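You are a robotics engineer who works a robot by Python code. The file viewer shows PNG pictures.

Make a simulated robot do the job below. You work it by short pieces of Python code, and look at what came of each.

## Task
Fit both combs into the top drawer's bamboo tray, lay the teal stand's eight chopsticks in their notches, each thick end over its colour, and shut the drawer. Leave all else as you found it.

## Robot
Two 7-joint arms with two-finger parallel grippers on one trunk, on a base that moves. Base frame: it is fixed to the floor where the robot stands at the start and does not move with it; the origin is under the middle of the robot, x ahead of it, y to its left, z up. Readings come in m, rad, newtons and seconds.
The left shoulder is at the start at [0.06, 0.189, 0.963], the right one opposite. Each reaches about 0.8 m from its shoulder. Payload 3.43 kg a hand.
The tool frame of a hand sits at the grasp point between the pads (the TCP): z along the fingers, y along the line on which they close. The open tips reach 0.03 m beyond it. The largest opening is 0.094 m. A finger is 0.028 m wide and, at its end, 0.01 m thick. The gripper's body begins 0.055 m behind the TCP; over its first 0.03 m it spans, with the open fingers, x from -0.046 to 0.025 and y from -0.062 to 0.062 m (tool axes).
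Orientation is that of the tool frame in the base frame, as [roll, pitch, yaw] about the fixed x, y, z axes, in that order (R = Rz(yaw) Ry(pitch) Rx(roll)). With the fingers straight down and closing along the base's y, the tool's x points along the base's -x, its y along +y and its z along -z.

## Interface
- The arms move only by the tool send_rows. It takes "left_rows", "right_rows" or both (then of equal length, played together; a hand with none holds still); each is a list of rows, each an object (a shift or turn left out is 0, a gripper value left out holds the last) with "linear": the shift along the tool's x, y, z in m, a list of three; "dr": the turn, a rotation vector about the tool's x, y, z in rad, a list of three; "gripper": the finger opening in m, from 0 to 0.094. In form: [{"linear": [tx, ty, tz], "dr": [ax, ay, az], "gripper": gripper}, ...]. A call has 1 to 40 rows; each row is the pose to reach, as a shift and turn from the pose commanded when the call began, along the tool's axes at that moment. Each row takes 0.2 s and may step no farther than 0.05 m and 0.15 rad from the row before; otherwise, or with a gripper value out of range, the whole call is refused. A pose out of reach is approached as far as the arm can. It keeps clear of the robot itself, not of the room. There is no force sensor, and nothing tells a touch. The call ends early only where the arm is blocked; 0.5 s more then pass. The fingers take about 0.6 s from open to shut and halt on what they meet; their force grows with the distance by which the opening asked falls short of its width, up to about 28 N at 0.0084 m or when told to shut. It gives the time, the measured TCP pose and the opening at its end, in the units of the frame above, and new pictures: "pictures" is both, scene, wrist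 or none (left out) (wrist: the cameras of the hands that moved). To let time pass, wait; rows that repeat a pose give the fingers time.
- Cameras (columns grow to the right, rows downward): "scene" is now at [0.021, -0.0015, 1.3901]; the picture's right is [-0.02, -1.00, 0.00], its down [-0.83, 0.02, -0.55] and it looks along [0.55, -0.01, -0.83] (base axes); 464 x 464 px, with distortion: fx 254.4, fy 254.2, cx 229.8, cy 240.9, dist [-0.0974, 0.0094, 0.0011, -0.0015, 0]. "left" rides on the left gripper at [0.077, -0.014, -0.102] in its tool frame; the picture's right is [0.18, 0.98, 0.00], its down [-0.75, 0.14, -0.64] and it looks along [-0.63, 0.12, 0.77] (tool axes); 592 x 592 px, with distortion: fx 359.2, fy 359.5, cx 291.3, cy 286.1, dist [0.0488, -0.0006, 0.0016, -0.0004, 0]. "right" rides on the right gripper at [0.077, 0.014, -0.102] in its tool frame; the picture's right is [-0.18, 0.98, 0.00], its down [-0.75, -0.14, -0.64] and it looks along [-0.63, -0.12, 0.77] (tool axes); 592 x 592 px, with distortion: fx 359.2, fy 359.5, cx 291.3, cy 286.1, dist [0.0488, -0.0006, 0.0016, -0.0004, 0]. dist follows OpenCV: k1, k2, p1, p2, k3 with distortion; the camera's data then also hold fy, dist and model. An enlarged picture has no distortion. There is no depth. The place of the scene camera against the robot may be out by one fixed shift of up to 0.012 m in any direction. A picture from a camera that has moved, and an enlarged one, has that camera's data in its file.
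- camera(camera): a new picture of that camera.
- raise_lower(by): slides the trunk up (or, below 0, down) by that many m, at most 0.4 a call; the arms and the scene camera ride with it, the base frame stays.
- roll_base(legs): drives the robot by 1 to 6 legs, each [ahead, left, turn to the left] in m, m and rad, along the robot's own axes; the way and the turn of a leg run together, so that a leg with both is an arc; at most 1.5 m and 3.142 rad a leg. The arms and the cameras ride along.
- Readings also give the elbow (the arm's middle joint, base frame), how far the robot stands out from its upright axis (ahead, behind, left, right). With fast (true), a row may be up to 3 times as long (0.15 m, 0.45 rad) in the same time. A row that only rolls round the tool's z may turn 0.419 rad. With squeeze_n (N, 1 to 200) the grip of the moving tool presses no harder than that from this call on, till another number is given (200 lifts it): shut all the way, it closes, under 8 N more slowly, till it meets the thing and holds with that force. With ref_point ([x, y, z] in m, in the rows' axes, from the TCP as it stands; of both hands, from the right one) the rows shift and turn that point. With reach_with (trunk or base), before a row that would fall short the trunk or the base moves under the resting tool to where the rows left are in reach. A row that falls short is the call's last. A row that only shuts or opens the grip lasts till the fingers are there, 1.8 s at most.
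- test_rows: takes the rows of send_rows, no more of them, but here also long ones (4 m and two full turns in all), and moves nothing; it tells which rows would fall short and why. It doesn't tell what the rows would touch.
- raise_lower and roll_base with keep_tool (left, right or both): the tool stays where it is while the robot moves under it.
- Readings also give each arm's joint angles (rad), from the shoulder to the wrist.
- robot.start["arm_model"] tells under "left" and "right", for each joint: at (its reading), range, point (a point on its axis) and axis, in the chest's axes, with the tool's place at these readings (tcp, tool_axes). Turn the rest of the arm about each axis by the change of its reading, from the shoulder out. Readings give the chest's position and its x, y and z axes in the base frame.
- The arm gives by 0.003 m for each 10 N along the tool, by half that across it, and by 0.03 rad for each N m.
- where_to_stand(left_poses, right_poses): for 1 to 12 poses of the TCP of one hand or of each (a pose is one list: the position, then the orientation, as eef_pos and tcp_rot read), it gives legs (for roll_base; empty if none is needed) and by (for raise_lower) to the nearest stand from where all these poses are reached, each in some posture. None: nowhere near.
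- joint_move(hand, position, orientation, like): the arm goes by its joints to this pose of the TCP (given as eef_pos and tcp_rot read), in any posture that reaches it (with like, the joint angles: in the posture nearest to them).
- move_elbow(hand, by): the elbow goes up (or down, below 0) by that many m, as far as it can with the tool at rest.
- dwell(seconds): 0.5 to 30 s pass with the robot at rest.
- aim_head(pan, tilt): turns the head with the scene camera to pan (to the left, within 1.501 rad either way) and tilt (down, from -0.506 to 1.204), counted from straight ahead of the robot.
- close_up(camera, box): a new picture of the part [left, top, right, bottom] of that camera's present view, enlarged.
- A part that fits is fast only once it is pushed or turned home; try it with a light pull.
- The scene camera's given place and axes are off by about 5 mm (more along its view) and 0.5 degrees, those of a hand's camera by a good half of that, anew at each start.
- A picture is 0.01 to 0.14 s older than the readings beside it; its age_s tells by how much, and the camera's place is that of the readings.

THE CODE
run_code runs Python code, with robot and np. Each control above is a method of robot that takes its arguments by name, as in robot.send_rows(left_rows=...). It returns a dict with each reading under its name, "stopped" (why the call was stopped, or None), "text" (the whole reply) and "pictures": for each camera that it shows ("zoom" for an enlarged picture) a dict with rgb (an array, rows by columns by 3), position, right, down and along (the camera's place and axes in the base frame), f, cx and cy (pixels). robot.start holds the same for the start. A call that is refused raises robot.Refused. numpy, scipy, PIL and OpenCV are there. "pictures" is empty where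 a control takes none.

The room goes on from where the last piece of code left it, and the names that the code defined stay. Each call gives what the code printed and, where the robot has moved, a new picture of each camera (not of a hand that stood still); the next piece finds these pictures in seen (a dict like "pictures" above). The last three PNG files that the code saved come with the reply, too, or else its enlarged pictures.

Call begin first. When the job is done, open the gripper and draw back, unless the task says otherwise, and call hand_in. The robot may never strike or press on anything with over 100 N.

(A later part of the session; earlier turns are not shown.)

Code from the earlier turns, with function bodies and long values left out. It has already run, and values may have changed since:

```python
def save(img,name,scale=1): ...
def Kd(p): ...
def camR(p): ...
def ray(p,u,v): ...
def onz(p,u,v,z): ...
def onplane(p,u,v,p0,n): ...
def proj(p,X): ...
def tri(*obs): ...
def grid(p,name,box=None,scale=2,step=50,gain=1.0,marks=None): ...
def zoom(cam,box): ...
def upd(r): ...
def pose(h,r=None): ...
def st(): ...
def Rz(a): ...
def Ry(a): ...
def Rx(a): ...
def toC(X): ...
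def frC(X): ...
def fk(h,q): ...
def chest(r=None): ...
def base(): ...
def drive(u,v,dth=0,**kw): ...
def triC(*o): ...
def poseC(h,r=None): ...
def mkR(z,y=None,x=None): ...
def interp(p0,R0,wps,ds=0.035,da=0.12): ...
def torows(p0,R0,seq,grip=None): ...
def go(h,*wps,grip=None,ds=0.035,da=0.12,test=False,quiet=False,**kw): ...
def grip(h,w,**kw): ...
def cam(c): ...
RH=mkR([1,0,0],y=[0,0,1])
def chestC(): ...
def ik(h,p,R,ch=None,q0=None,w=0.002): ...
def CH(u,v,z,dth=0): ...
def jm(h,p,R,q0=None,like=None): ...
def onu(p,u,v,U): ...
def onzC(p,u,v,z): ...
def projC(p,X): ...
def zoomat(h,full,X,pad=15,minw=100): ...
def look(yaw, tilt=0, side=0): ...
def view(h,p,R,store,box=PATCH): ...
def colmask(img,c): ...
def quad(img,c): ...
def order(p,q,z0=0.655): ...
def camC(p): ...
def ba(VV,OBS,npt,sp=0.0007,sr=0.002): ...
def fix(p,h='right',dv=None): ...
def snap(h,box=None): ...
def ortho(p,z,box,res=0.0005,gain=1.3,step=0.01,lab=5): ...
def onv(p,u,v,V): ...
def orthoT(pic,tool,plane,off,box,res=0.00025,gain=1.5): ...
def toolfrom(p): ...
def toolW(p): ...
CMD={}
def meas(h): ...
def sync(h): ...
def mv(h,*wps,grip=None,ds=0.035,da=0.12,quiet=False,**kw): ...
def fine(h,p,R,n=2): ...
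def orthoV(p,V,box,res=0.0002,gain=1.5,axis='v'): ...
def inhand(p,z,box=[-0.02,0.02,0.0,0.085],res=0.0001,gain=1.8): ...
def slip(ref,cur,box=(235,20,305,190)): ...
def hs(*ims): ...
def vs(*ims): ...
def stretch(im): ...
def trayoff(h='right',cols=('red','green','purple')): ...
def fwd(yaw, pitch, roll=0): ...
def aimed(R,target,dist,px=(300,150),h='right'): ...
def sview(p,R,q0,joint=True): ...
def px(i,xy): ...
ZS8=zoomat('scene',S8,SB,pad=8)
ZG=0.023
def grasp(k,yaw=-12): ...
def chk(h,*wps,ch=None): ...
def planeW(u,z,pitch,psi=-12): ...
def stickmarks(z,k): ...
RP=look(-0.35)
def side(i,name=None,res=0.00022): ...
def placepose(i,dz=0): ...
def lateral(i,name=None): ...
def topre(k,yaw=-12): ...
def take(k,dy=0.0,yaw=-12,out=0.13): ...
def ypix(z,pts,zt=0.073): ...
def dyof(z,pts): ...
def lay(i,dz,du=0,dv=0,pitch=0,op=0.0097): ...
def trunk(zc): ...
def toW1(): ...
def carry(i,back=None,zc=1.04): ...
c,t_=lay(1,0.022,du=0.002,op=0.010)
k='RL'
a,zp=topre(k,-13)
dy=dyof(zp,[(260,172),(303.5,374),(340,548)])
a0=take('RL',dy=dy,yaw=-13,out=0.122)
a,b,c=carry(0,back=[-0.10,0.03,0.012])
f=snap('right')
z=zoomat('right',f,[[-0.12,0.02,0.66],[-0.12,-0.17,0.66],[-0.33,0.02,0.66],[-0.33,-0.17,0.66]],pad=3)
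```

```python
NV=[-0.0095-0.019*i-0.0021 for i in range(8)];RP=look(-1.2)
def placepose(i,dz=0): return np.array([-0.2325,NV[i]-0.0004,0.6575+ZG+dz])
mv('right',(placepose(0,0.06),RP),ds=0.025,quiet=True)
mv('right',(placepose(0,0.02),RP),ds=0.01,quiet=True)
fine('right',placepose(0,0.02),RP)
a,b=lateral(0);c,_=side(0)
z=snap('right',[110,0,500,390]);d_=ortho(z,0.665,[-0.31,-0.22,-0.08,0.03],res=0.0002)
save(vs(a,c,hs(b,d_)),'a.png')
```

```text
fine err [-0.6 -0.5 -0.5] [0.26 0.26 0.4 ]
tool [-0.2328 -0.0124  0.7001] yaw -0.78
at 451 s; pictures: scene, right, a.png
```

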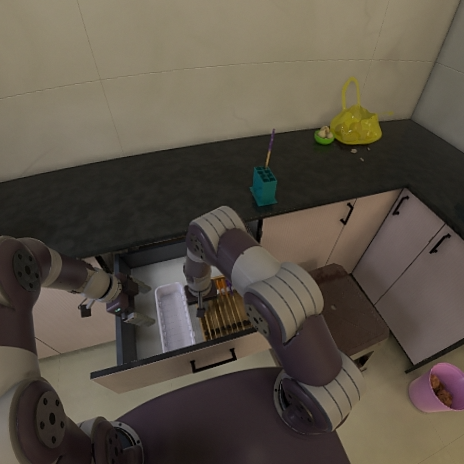

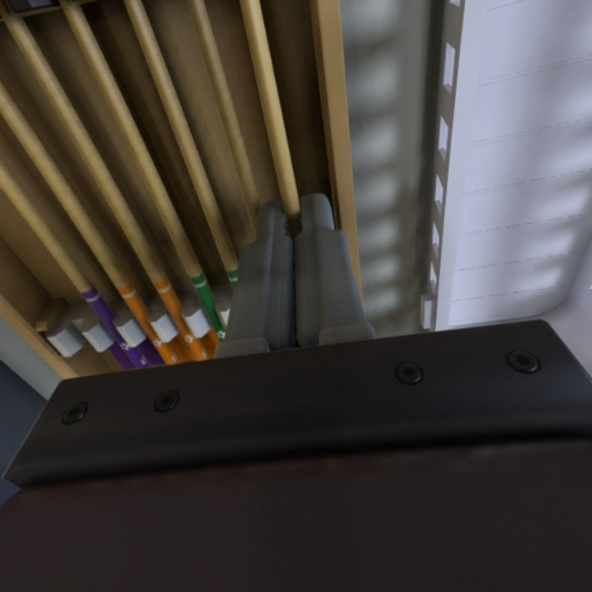

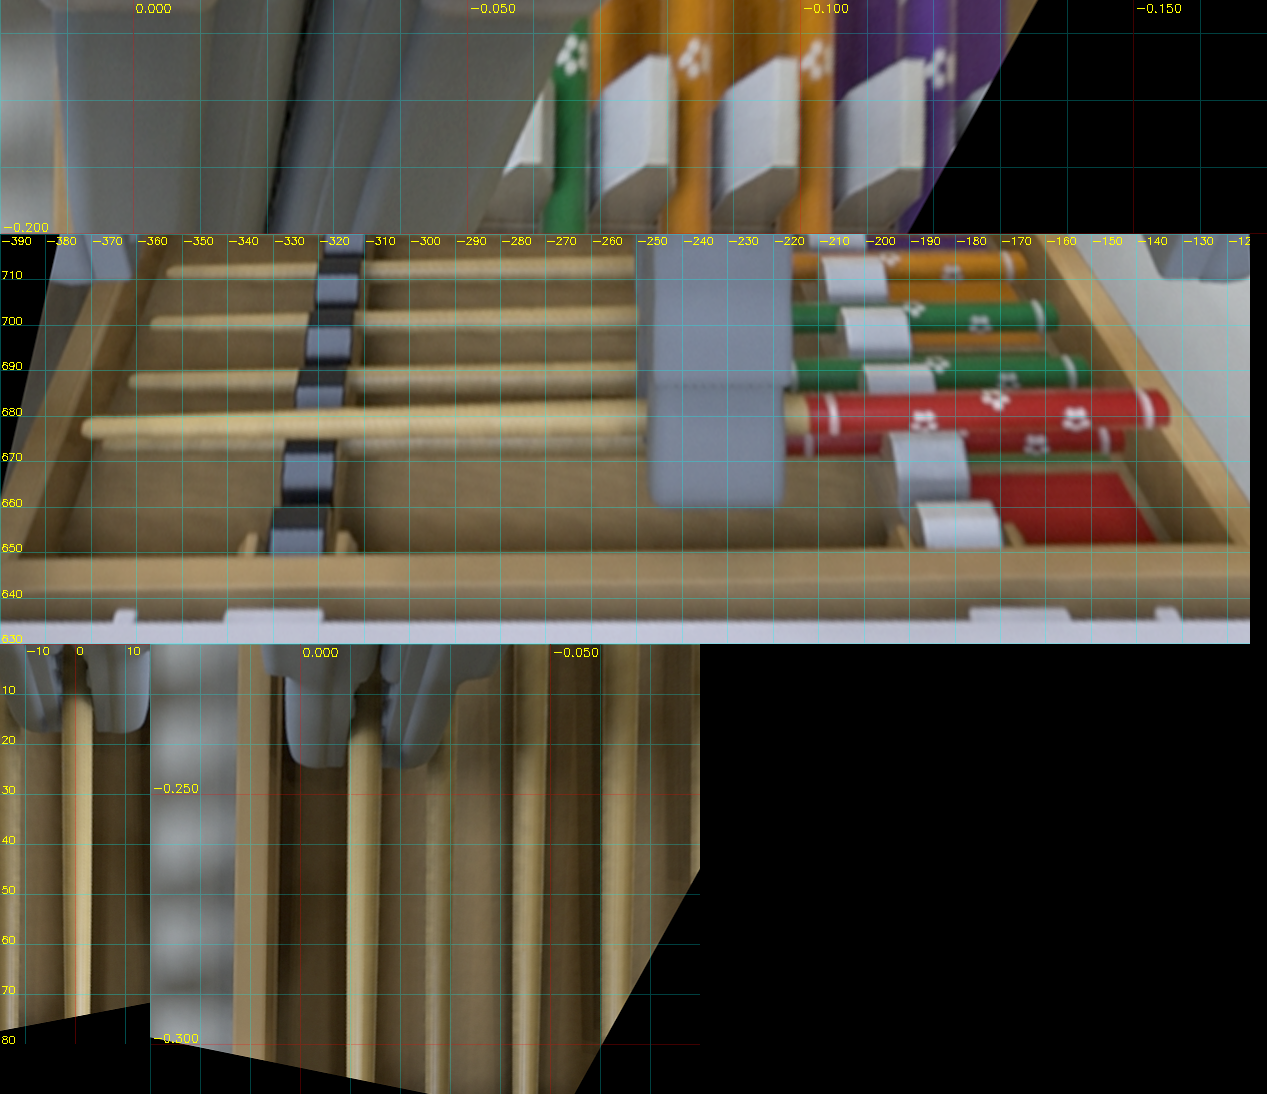

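```python
p_,R_=CMD['right'];mv('right',(p_+[0,0.0002,0],Rz(np.radians(-0.35))@R_),quiet=True)
c,t_=lay(0,0.0198,du=0.001,pitch=0.6,op=0.0095);save(hs(c,t_),'b.png')
toW1()
upd(robot.raise_lower(by=float(1.13-chestC()[0][2])));upd(robot.dwell(seconds=0.5));CMD.clear();sync('right');print(chestC()[0],poseC('left')[0],poseC('right')[0])
k='PR';a,zp=topre(k,-20);save(a,'a.png')
```

```text
right at [-0.2322 -0.0123  0.6811] err [-0.7 -0.5  0.4] deg [0.42 0.28 0.28] w 0.0054 q [-0.34  0.91  0.5   1.41  0.04  0.33  0.33] trunk 1.0445
width 0.0095
0.0095
[-0.6692  0.0393  1.1304] [-0.266   0.1526  0.9615] [-0.1195 -0.2553  1.1597]
max step 0.08 err 0.0 margin 0.43 [ 0.28  0.97  0.39  1.01  0.08 -0.6   0.06]
fine err [ 0.4 -1.5 -0.8] [ 0.02 -0.12 -0.31]
at 470 s; pictures: scene, right, left, b.png, a.png
```

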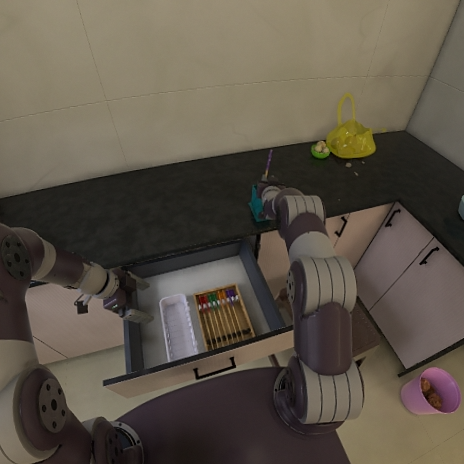

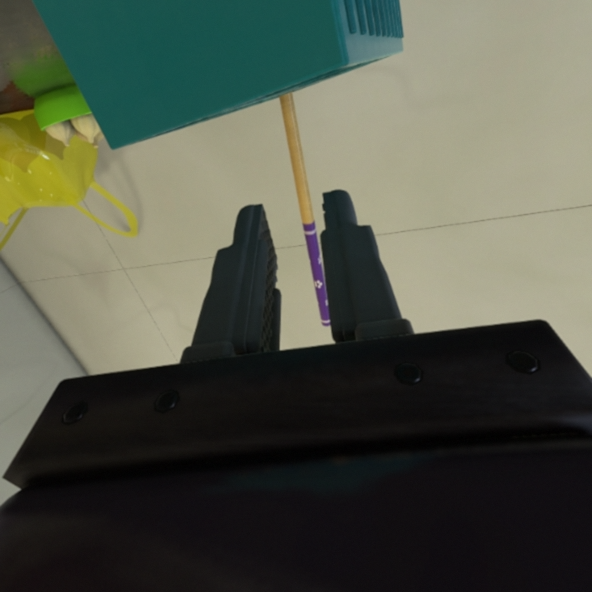

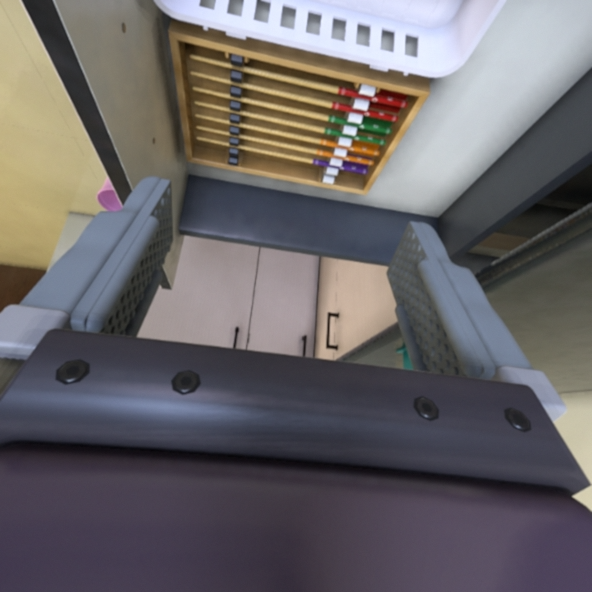

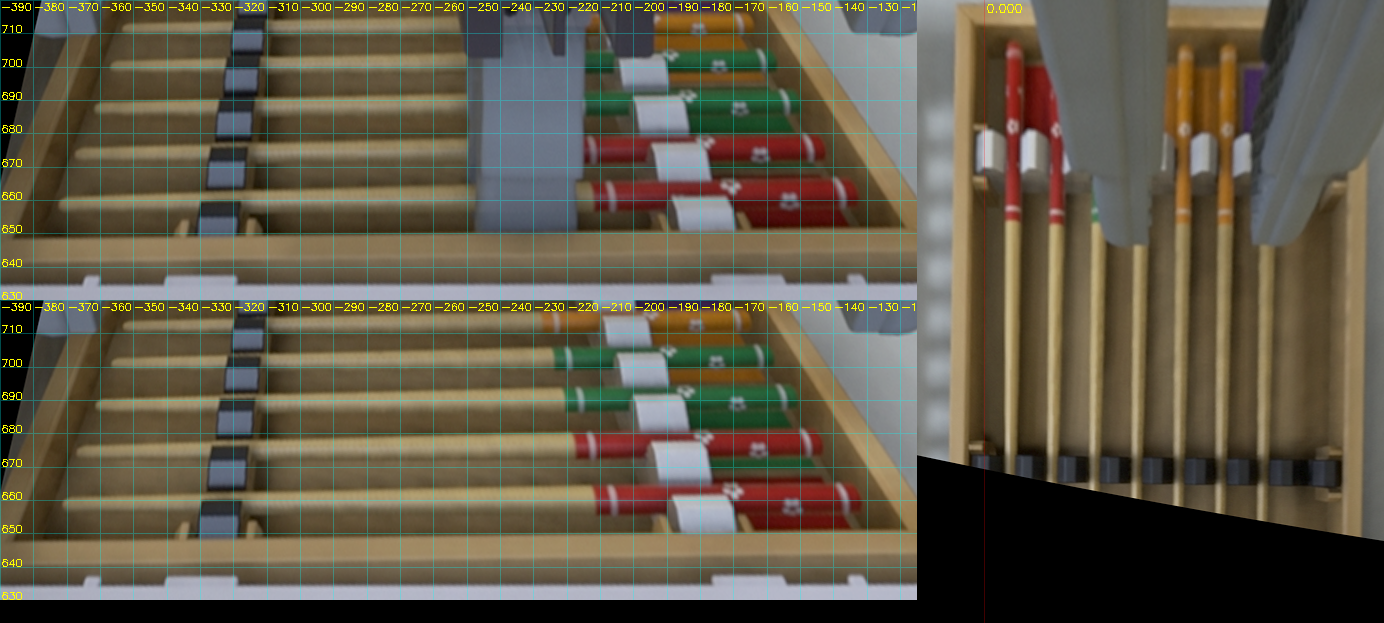

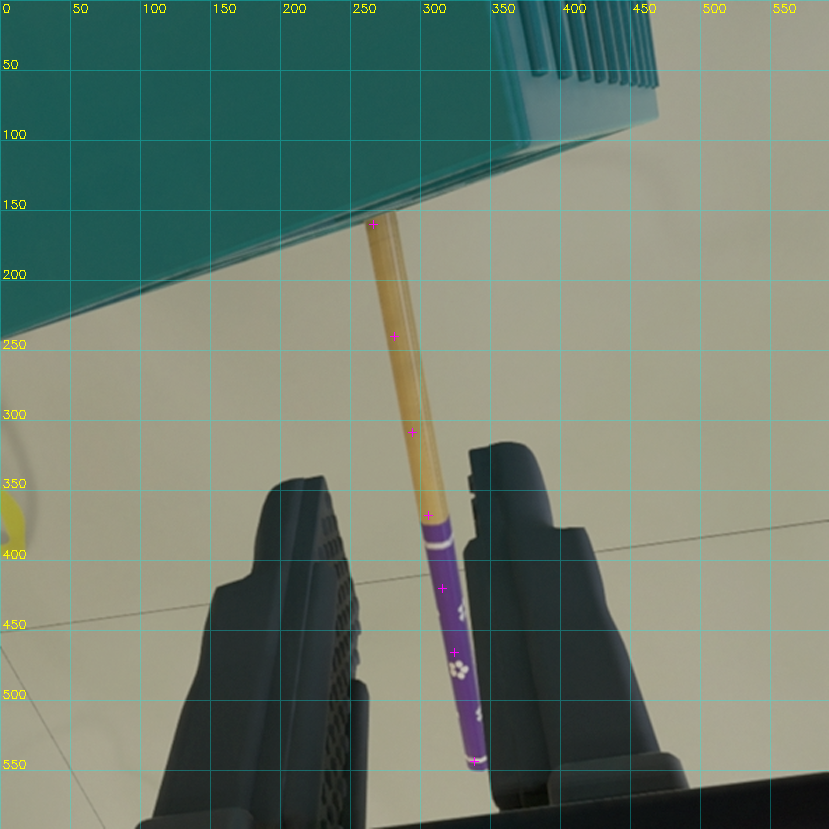

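```python
dy=dyof(zp,[(271,155),(310.5,372),(341,550)])
a0=take('PR',dy=dy,yaw=-20,out=0.12)
pc,R=CMD['right'];wps=[(pc+[-0.10,0.03,0.015],R),planeW(-0.12,1.14,0)]
mx,me=chk('right',*wps);assert mx<0.6 and me<0.003
mv('right',*wps,ds=0.03,da=0.1,quiet=True)
upd(robot.raise_lower(by=-0.095));upd(robot.dwell(seconds=0.5));CMD.clear();sync('right');print(chestC()[0],poseC('left')[0])
i=7;wps=[planeW(-0.22,0.90,90),(placepose(i,0.07),RP),(placepose(i,0.035),RP)]
mx,me=chk('right',*wps);assert mx<0.6 and me<0.003
mv('right',*wps,ds=0.03,da=0.1,quiet=True)
mv('right',(placepose(i,0.02),RP),ds=0.008,quiet=True)
fine('right',placepose(i,0.02),RP)
a,b=lateral(i);c,_=side(i)
z=snap('right',[110,0,500,390]);d_=ortho(z,0.665,[-0.31,-0.22,-0.19,-0.08],res=0.0002)
save(vs(a,c,hs(b,d_,a0)),'a.png')
```

```text
[[  40.3    2.7   73. ]
 [ -22.8    2.8   73. ]
 [-105.1    2.2   73. ]]
dy 0.0023
right at [ 0.1136 -0.3678  0.995 ] err [ 0.7 -1.2  0.1] deg [-0.02 -0.04 -0.32] w 0.0223 q [ 0.28  1.23  0.25  0.68  0.12 -0.39  0.02] trunk 1.129
width 0.0058
right at [ 0.1339 -0.3874  1.1109] err [ 3.  -0.3 -0.5] deg [-0.   -0.2  -0.34] w 0.0058 q [ 0.3   1.21  0.05  0.61  0.24 -0.1  -0.12] trunk 1.1289
max step 0.16 err 0.0001 margin 0.4 [ 0.21  0.09  0.72  1.91  0.   -1.14 -0.  ]
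[-0.6705  0.0415  1.0353] [-0.2652  0.1525  0.8672]
max step 0.14 err 0.0001 margin 0.23 [-0.01  0.85  0.31  1.73 -0.    0.25  0.03]
fine err [-0.9  0.1 -0.4] [ 0.37  0.09 -0.38]
tool [-0.2336 -0.1447  0.7001] yaw -1.56
at 489 s; pictures: scene, right, left, a.png
```

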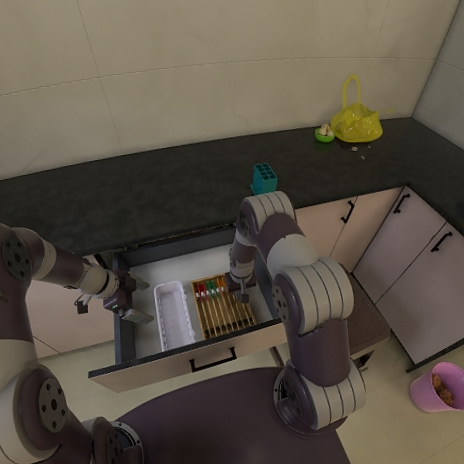

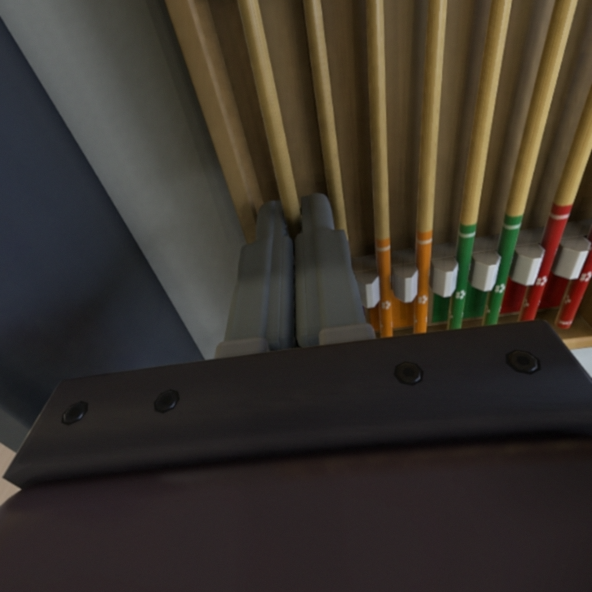

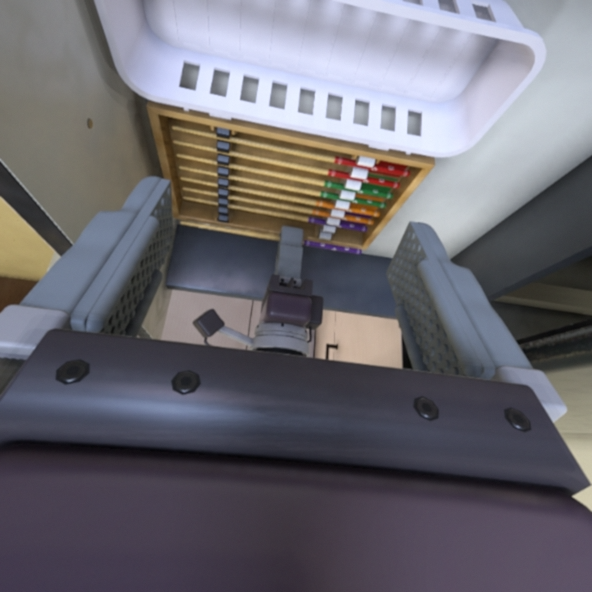

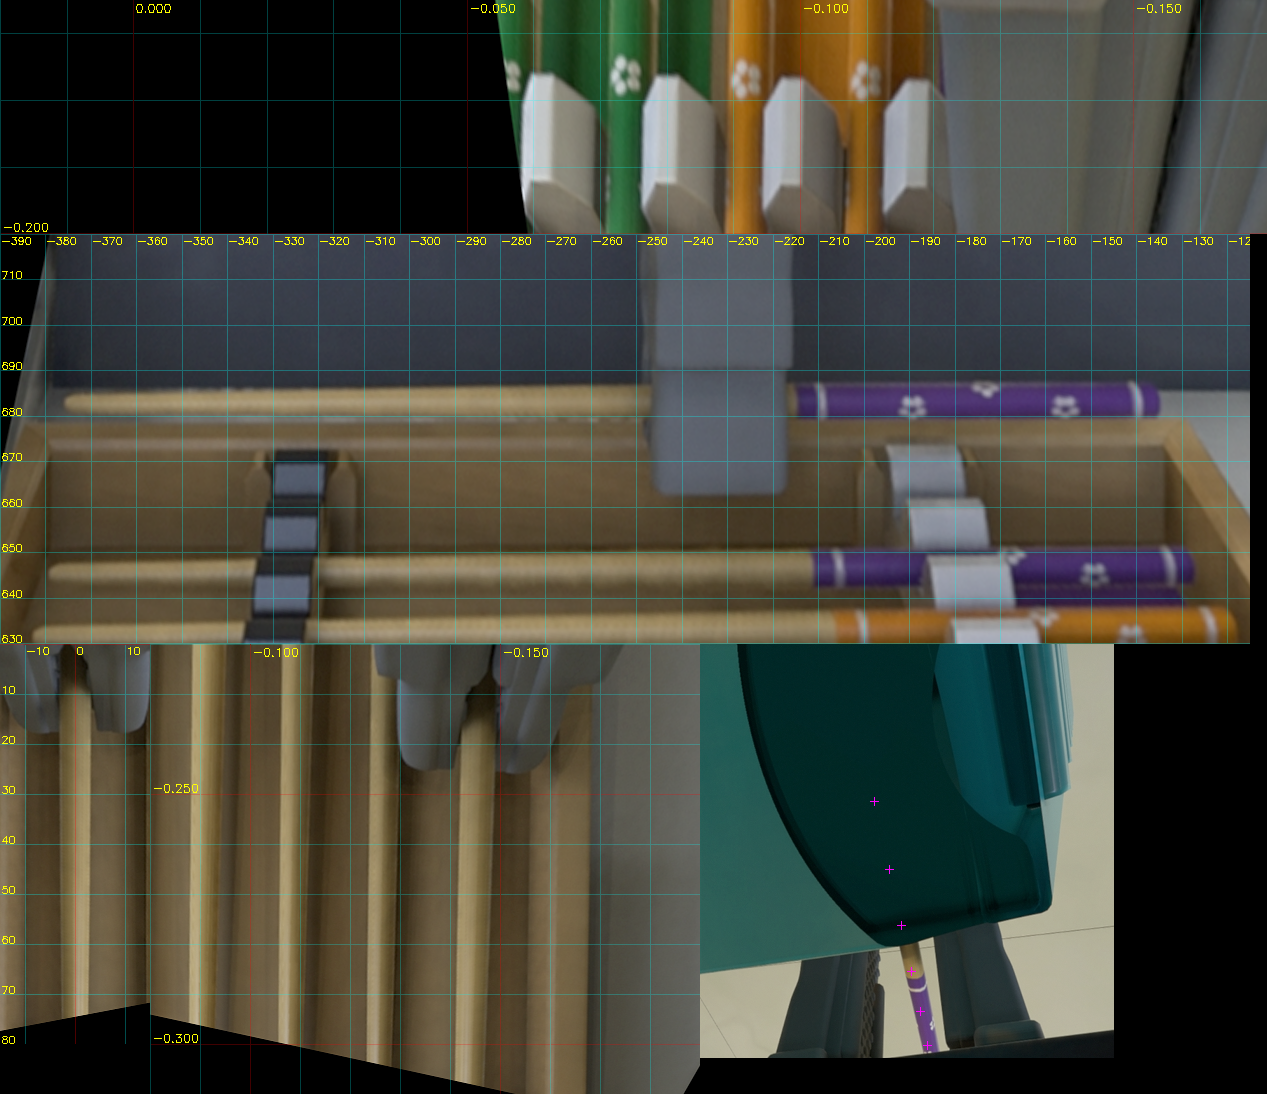

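```python
p_,R_=CMD['right'];mv('right',(p_+[0,-0.0007,0],Rz(np.radians(0.45))@R_),quiet=True)
c,t_=lay(7,0.0215,du=0.0015,op=0.0098);save(hs(c,t_),'b.png')
mv('right',([-0.25,-0.095,0.84],look(0,12)),grip=0.094)
mv('right',([-0.255,-0.04,0.85],look(-90,5)))
f=snap('right');z=zoomat('right',f,[[-0.12,0.02,0.66],[-0.12,-0.17,0.66],[-0.39,0.02,0.66],[-0.39,-0.17,0.66]],pad=3)
grid(z,'a.png',scale=2,step=0,gain=1.3)
S_=snap('scene');zs=zoomat('scene',S_,[[0.03,-0.32,0.85],[0.14,-0.38,0.95],[0.03,-0.38,0.85]],pad=15,minw=70)
def sm(z): return projC(z,[[0.0327,-0.3212,0.9495],[0.0297,-0.3718,0.9495],[0.1316,-0.3218,0.9495]])
save(hs(grid(zs,None,scale=1.5,step=0,gain=1.3,marks=sm(zs)),grid(ZS8,None,scale=1.5,step=0,gain=1.3,marks=sm(ZS8))),'c.png')
```

```text
right at [-0.2314 -0.1469  0.679 ] err [-0.4 -1.2 -0. ] deg [ 0.25 -0.34 -0.32] w 0.0055 q [-0.01  0.77  0.66  1.44  0.02  0.26  0.01] trunk 1.0353
width 0.0104
0.0104
right at [-0.251  -0.0959  0.84  ] err [-1.  -0.9  0. ] deg [ 0.07 -0.02 -0.26] w 0.0942 q [-0.13  0.47  0.47  1.58  0.04  0.83  0.1 ] trunk 1.0353
right at [-0.2546 -0.0392  0.8506] err [0.4 0.8 0.6] deg [ 0.12 -0.04 -0.44] w 0.0942 q [-0.25  0.34  0.5   1.74  0.17  0.54  1.68] trunk 1.0345
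at 499 s; pictures: scene, right, b.png, a.png, c.png
```

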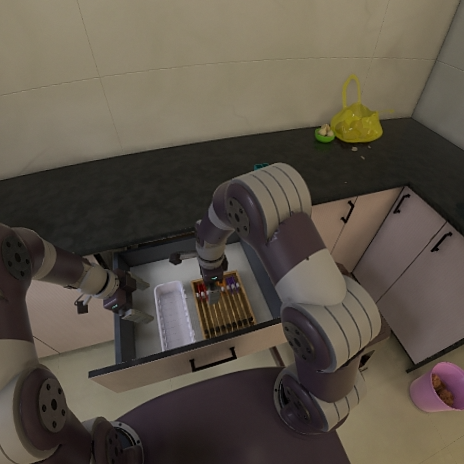

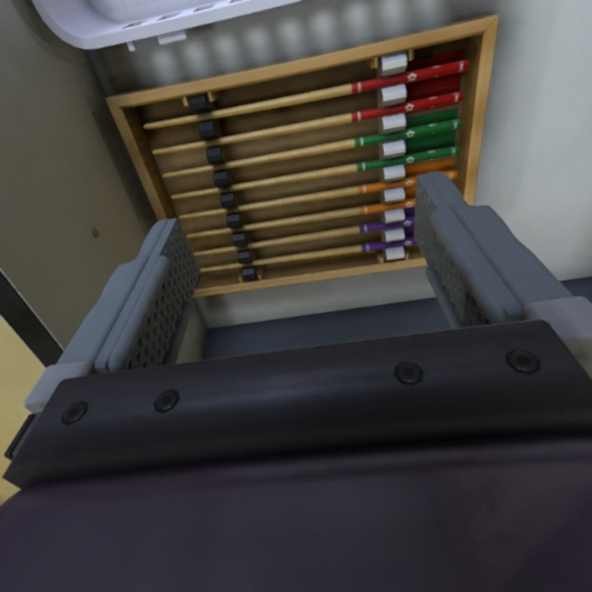

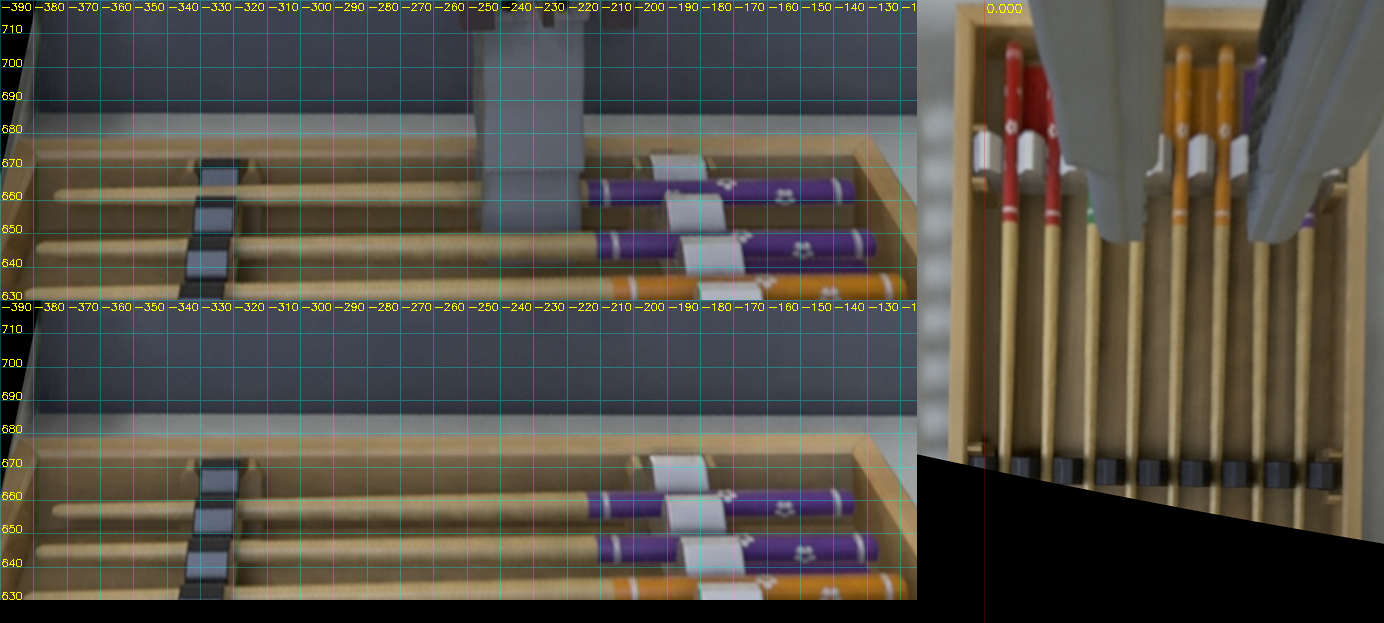

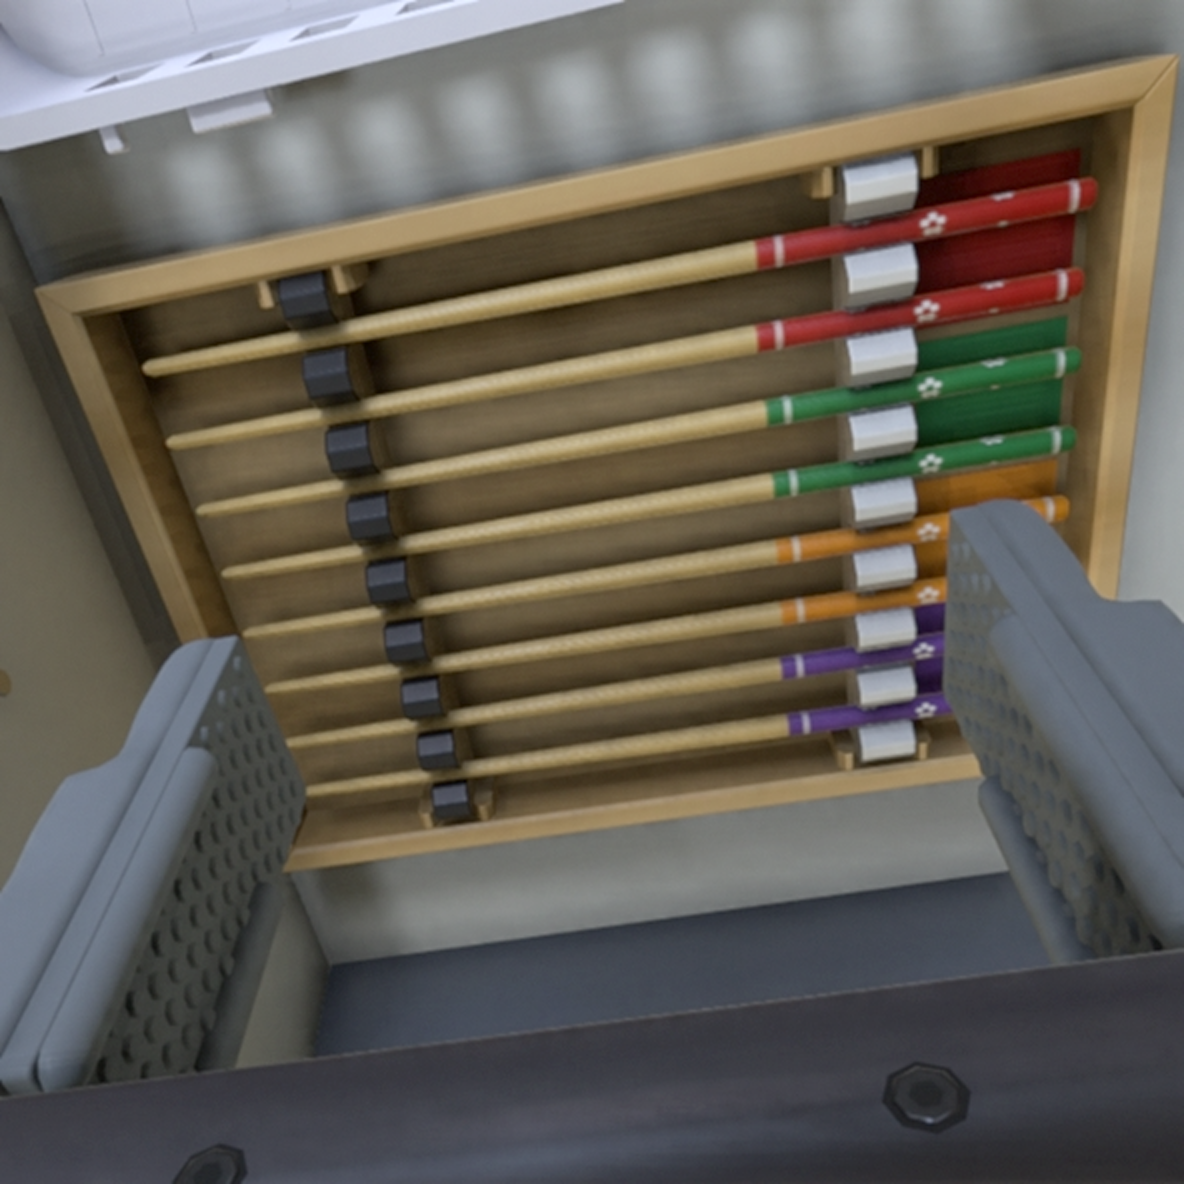

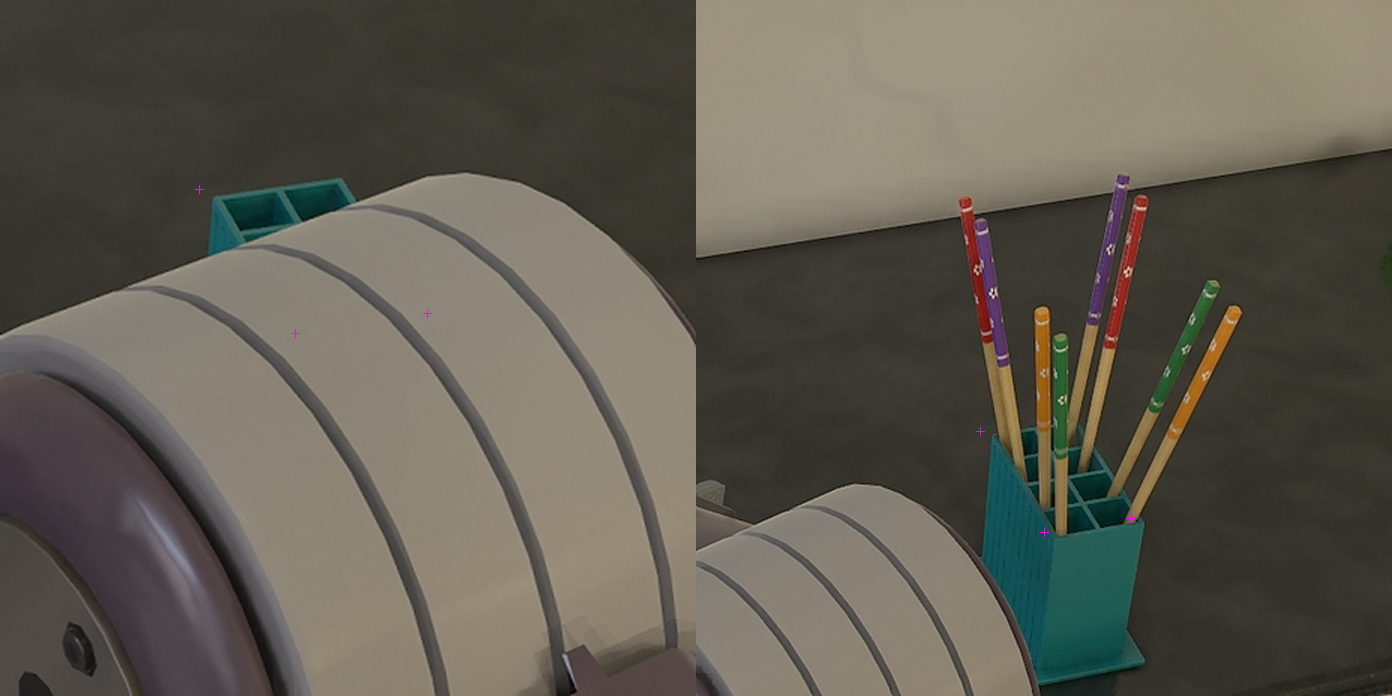

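```python
CMD.pop('left',None)
mv('left',([-0.28,0.24,0.92],look(-90,0)),([-0.33,0.36,0.97],look(0)),([-0.38,0.46,0.97],look(30)),quiet=True)
mv('right',([-0.25,-0.09,0.84],look(0,0)),([-0.245,-0.09,0.80],look(0,-12)))
f=snap('right');z1=zoomat('right',f,[[-0.18,0.02,0.66],[-0.18,-0.17,0.66]],pad=3)
mv('right',([-0.22,-0.08,0.83],look(0,0)),([-0.22,-0.07,0.82],look(-90,0)),([-0.25,-0.065,0.80],look(-150,0)))
f=snap('right');z2=zoomat('right',f,[[-0.32,0.02,0.66],[-0.32,-0.17,0.66]],pad=3)
save(hs(grid(z1,None,scale=1.6,step=0,gain=1.3),grid(z2,None,scale=1.6,step=0,gain=1.7)),'a.png')
```

```text
right at [-0.2453 -0.0913  0.7999] err [-0.3 -1.3 -0.1] deg [ 0.1  -0.05 -0.02] w 0.0942 q [-0.18  0.3   0.7   1.78 -0.22  0.15  0.39] trunk 1.0345
right at [-0.2484 -0.0633  0.8009] err [1.6 1.7 0.9] deg [-0.08 -0.04 -0.25] w 0.0942 q [-0.23  0.45  0.55  1.69  0.    0.45  2.85] trunk 1.0345
at 515 s; pictures: scene, right, left, a.png
```

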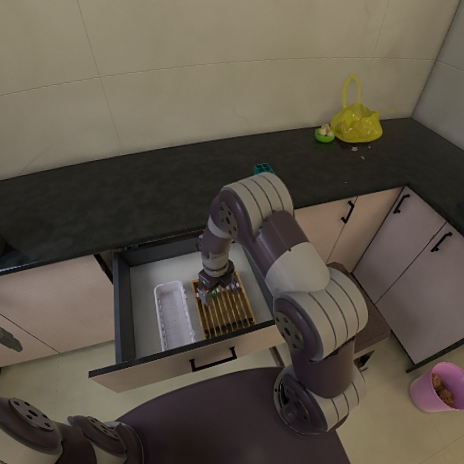

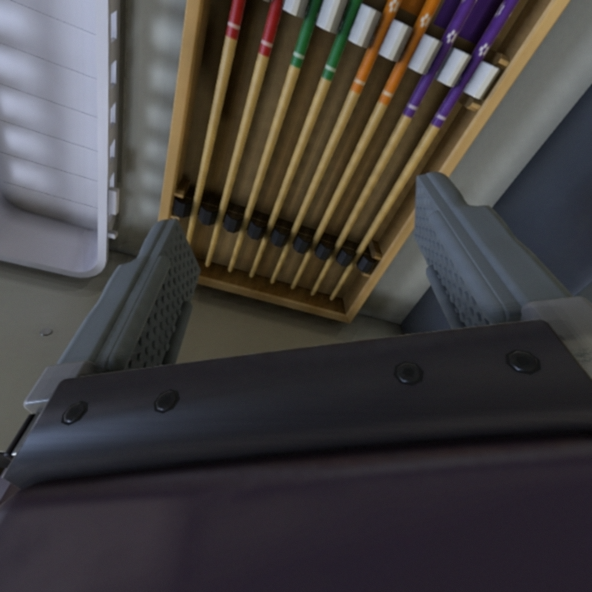

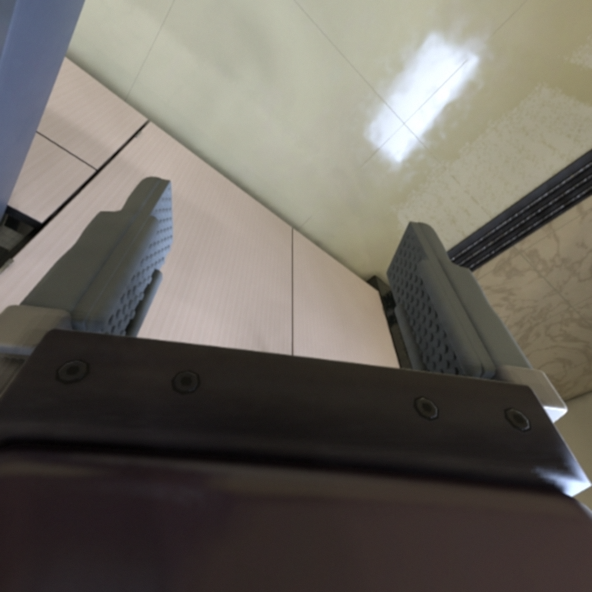

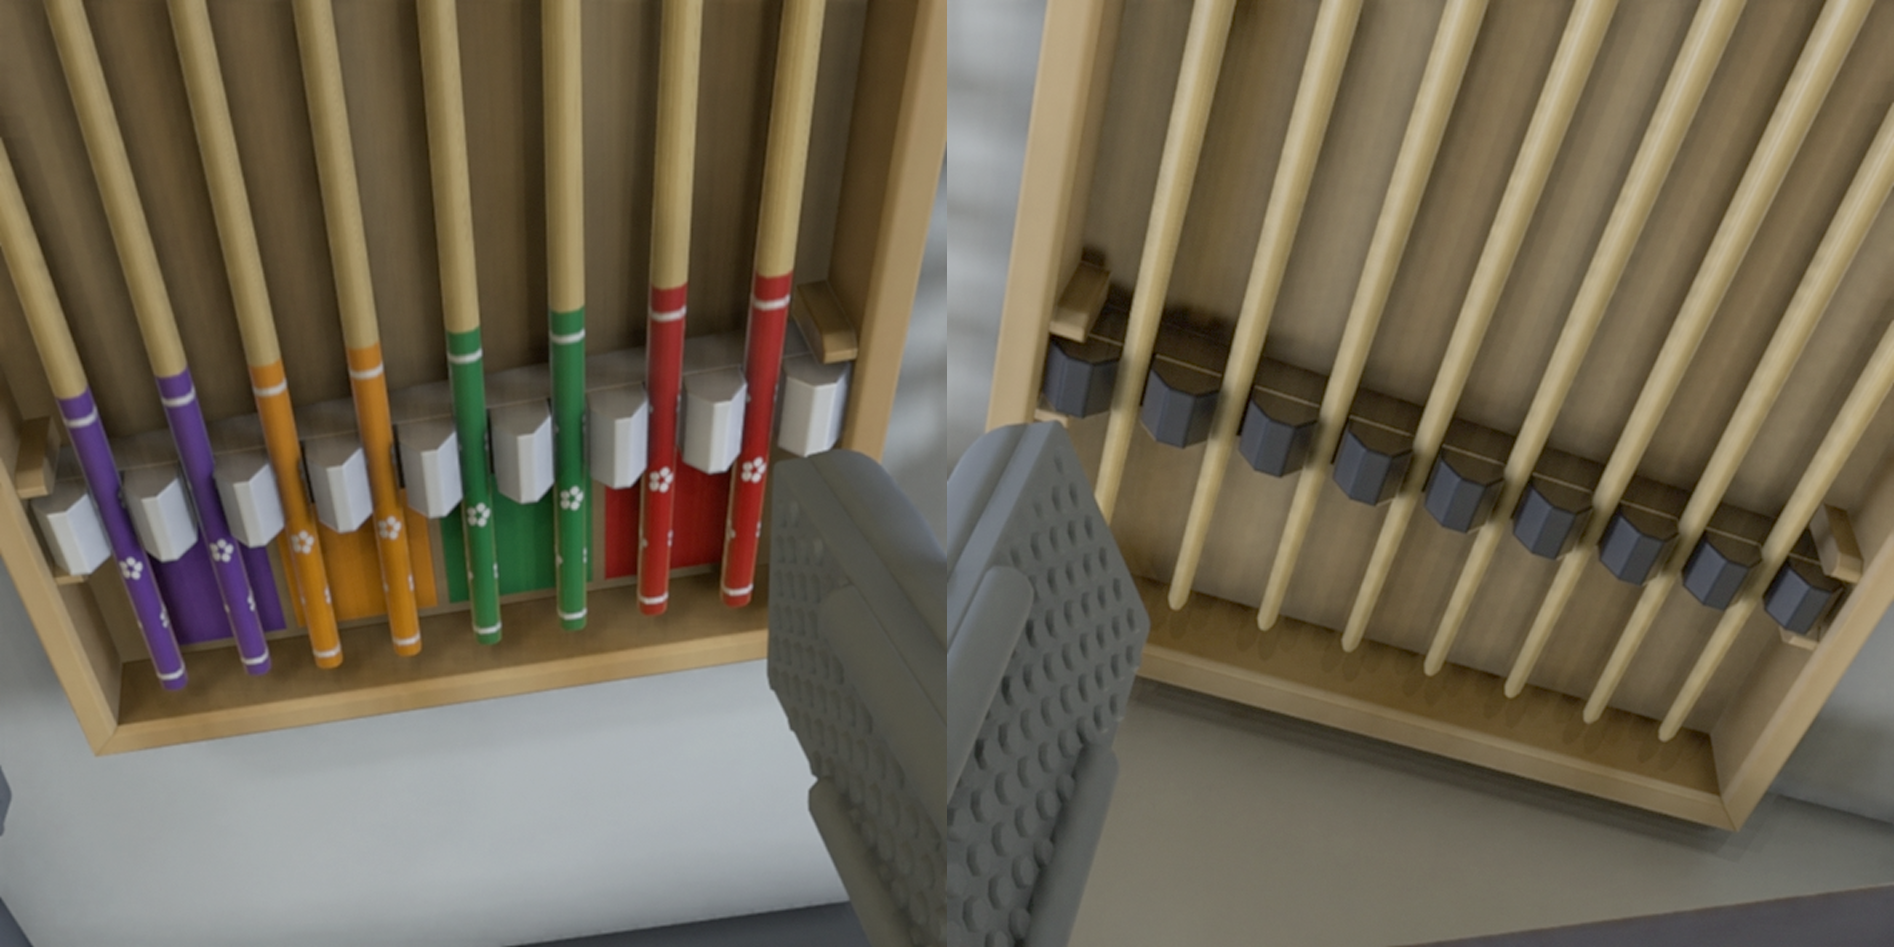

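```python
mv('right',([-0.25,-0.07,0.90],look(-150)),([-0.27,-0.12,0.95],look(0)),quiet=True)
r=drive(-1.08,0.12);upd(robot.dwell(seconds=1));CMD.clear()
upd(robot.raise_lower(by=float(0.99-chestC()[0][2])));upd(robot.dwell(seconds=0.5))
print(poseC('right')[0],poseC('left')[0])
jm('right',[-0.62,0,0.78],RH,q0=[-0.28,0.8,0.97,1.5,0.28,-1.7,1.6]);CMD.clear()
mv('right',([-0.53,0.002,0.737],RH),grip=0.05)
f=snap('right')
H=np.array([[-0.417,0.060,0.738],[-0.452,0.065,0.738],[-0.452,-0.060,0.738]])
grid(f,'a.png',scale=1.5,step=0,marks=projC(f,H))
r=upd(robot.aim_head(pan=-0.15,tilt=0.85));S_=snap('scene');zs=zoomat('scene',S_,[[0.03,-0.32,0.85],[0.14,-0.38,0.95],[0.03,-0.38,0.85]],pad=15,minw=70)
grid(zs,'c.png',scale=1.5,step=0,gain=1.3,marks=sm(zs))
```

```text
base C [-1.0787  0.1189  0.    ] 0.16208648231142392
[-0.676  -0.0439  0.9058] [-0.7873  0.5368  0.9263]
ik [-0.36  0.61  1.2   1.58  0.37 -1.8   1.66] 0.0 0.21
right at [-0.6189  0.0012  0.7809] deg [0.17 0.18 0.  ] [-0.365, 0.569, 1.239, 1.562, 0.374, -1.784, 1.655] trunk 0.9904
right at [-0.5295  0.0012  0.7363] err [ 0.5 -0.8 -0.7] deg [-0.26 -0.13 -0.09] w 0.0592 q [-0.25  0.86  1.07  1.22  0.25 -1.58  1.57] trunk 0.9904
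at 531 s; pictures: scene, right, left, a.png, c.png
```

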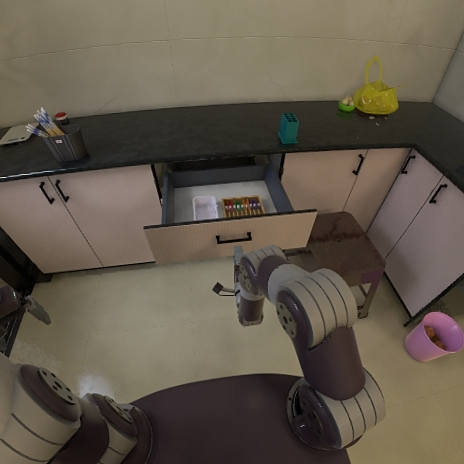

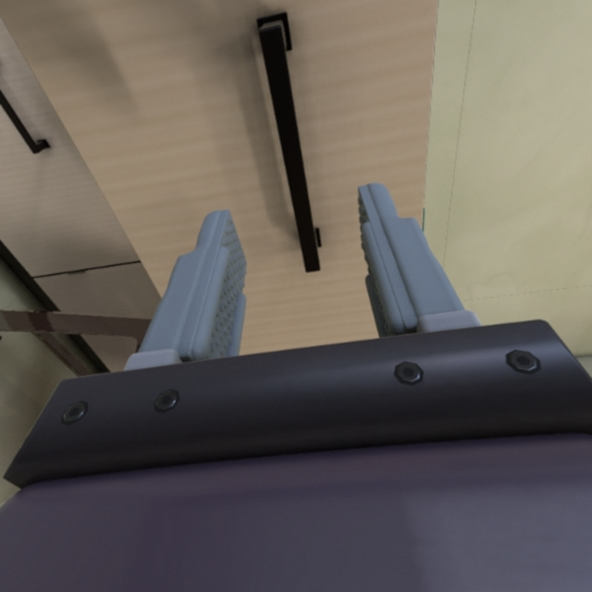

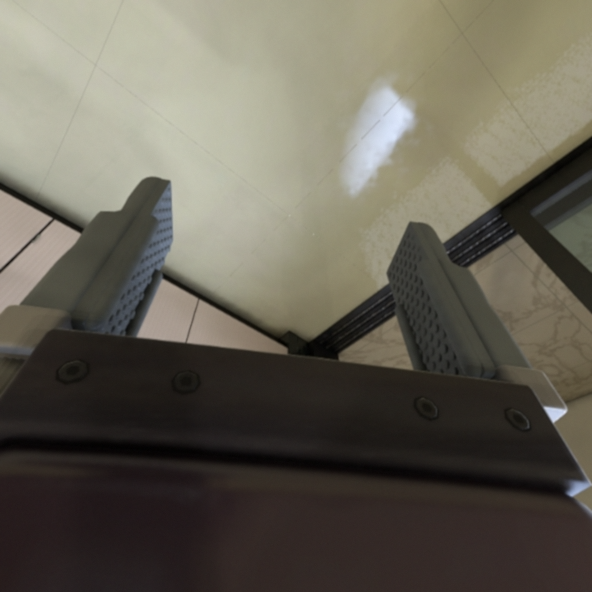

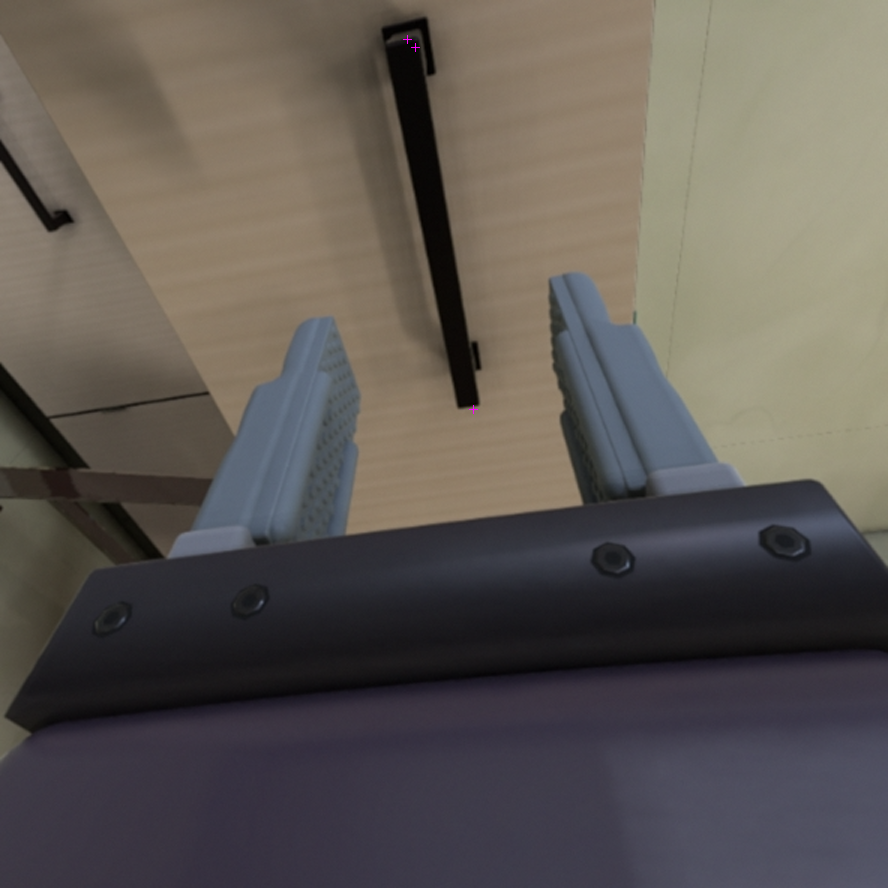

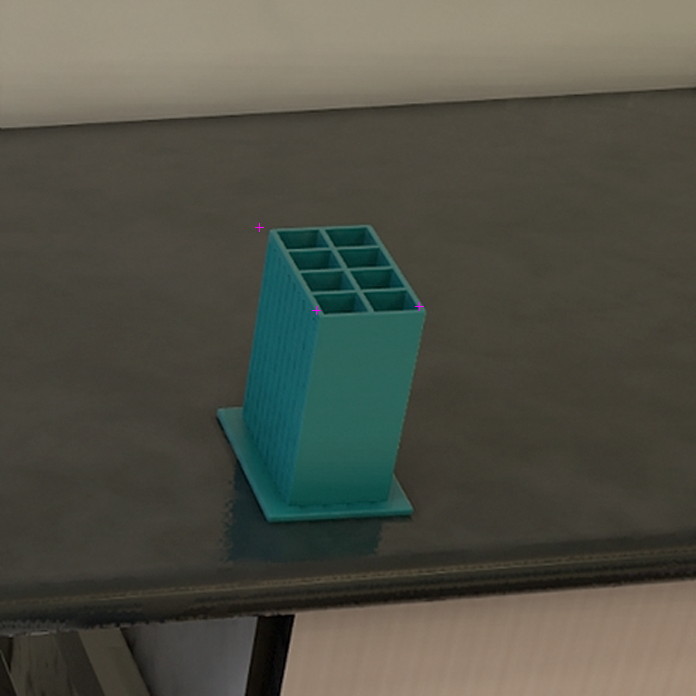

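```python
mv('right',([-0.461,0.002,0.736],RH),ds=0.015)
grip('right',0,squeeze_n=200)
r=upd(robot.roll_base(legs=[[0.11,0,0]],keep_tool='right'));upd(robot.dwell(seconds=0.5));CMD.clear();print(poseC('right')[0],chestC()[0])
sync('right');p,R=CMD['right']
mv('right',(p+[0.008,0,0],R),ds=0.004,quiet=True)
mv('right',(p+[0.20,0,0],R),ds=0.01)
zoom('scene',[150,130,350,290]);
```

```text
right at [-0.4611  0.0033  0.7353] err [-0.1  1.3 -0.7] deg [-0.42 -0.13 -0.06] w 0.05 q [-0.21  0.98  0.91  1.06  0.21 -1.39  1.52] trunk 0.9905
width 0.0096
[-0.466   0.0024  0.7341] [-0.9683  0.1175  0.9899]
right at [-0.2648  0.0028  0.7356] err [-0.1  0.5  0.9] deg [-0.05 -0.22  0.04] w 0.0096 q [-0.17  1.24  0.66  0.77  0.19 -1.1   1.48] trunk 0.9904
at 542 s; pictures: scene, right, left, 833_zoom.png
```

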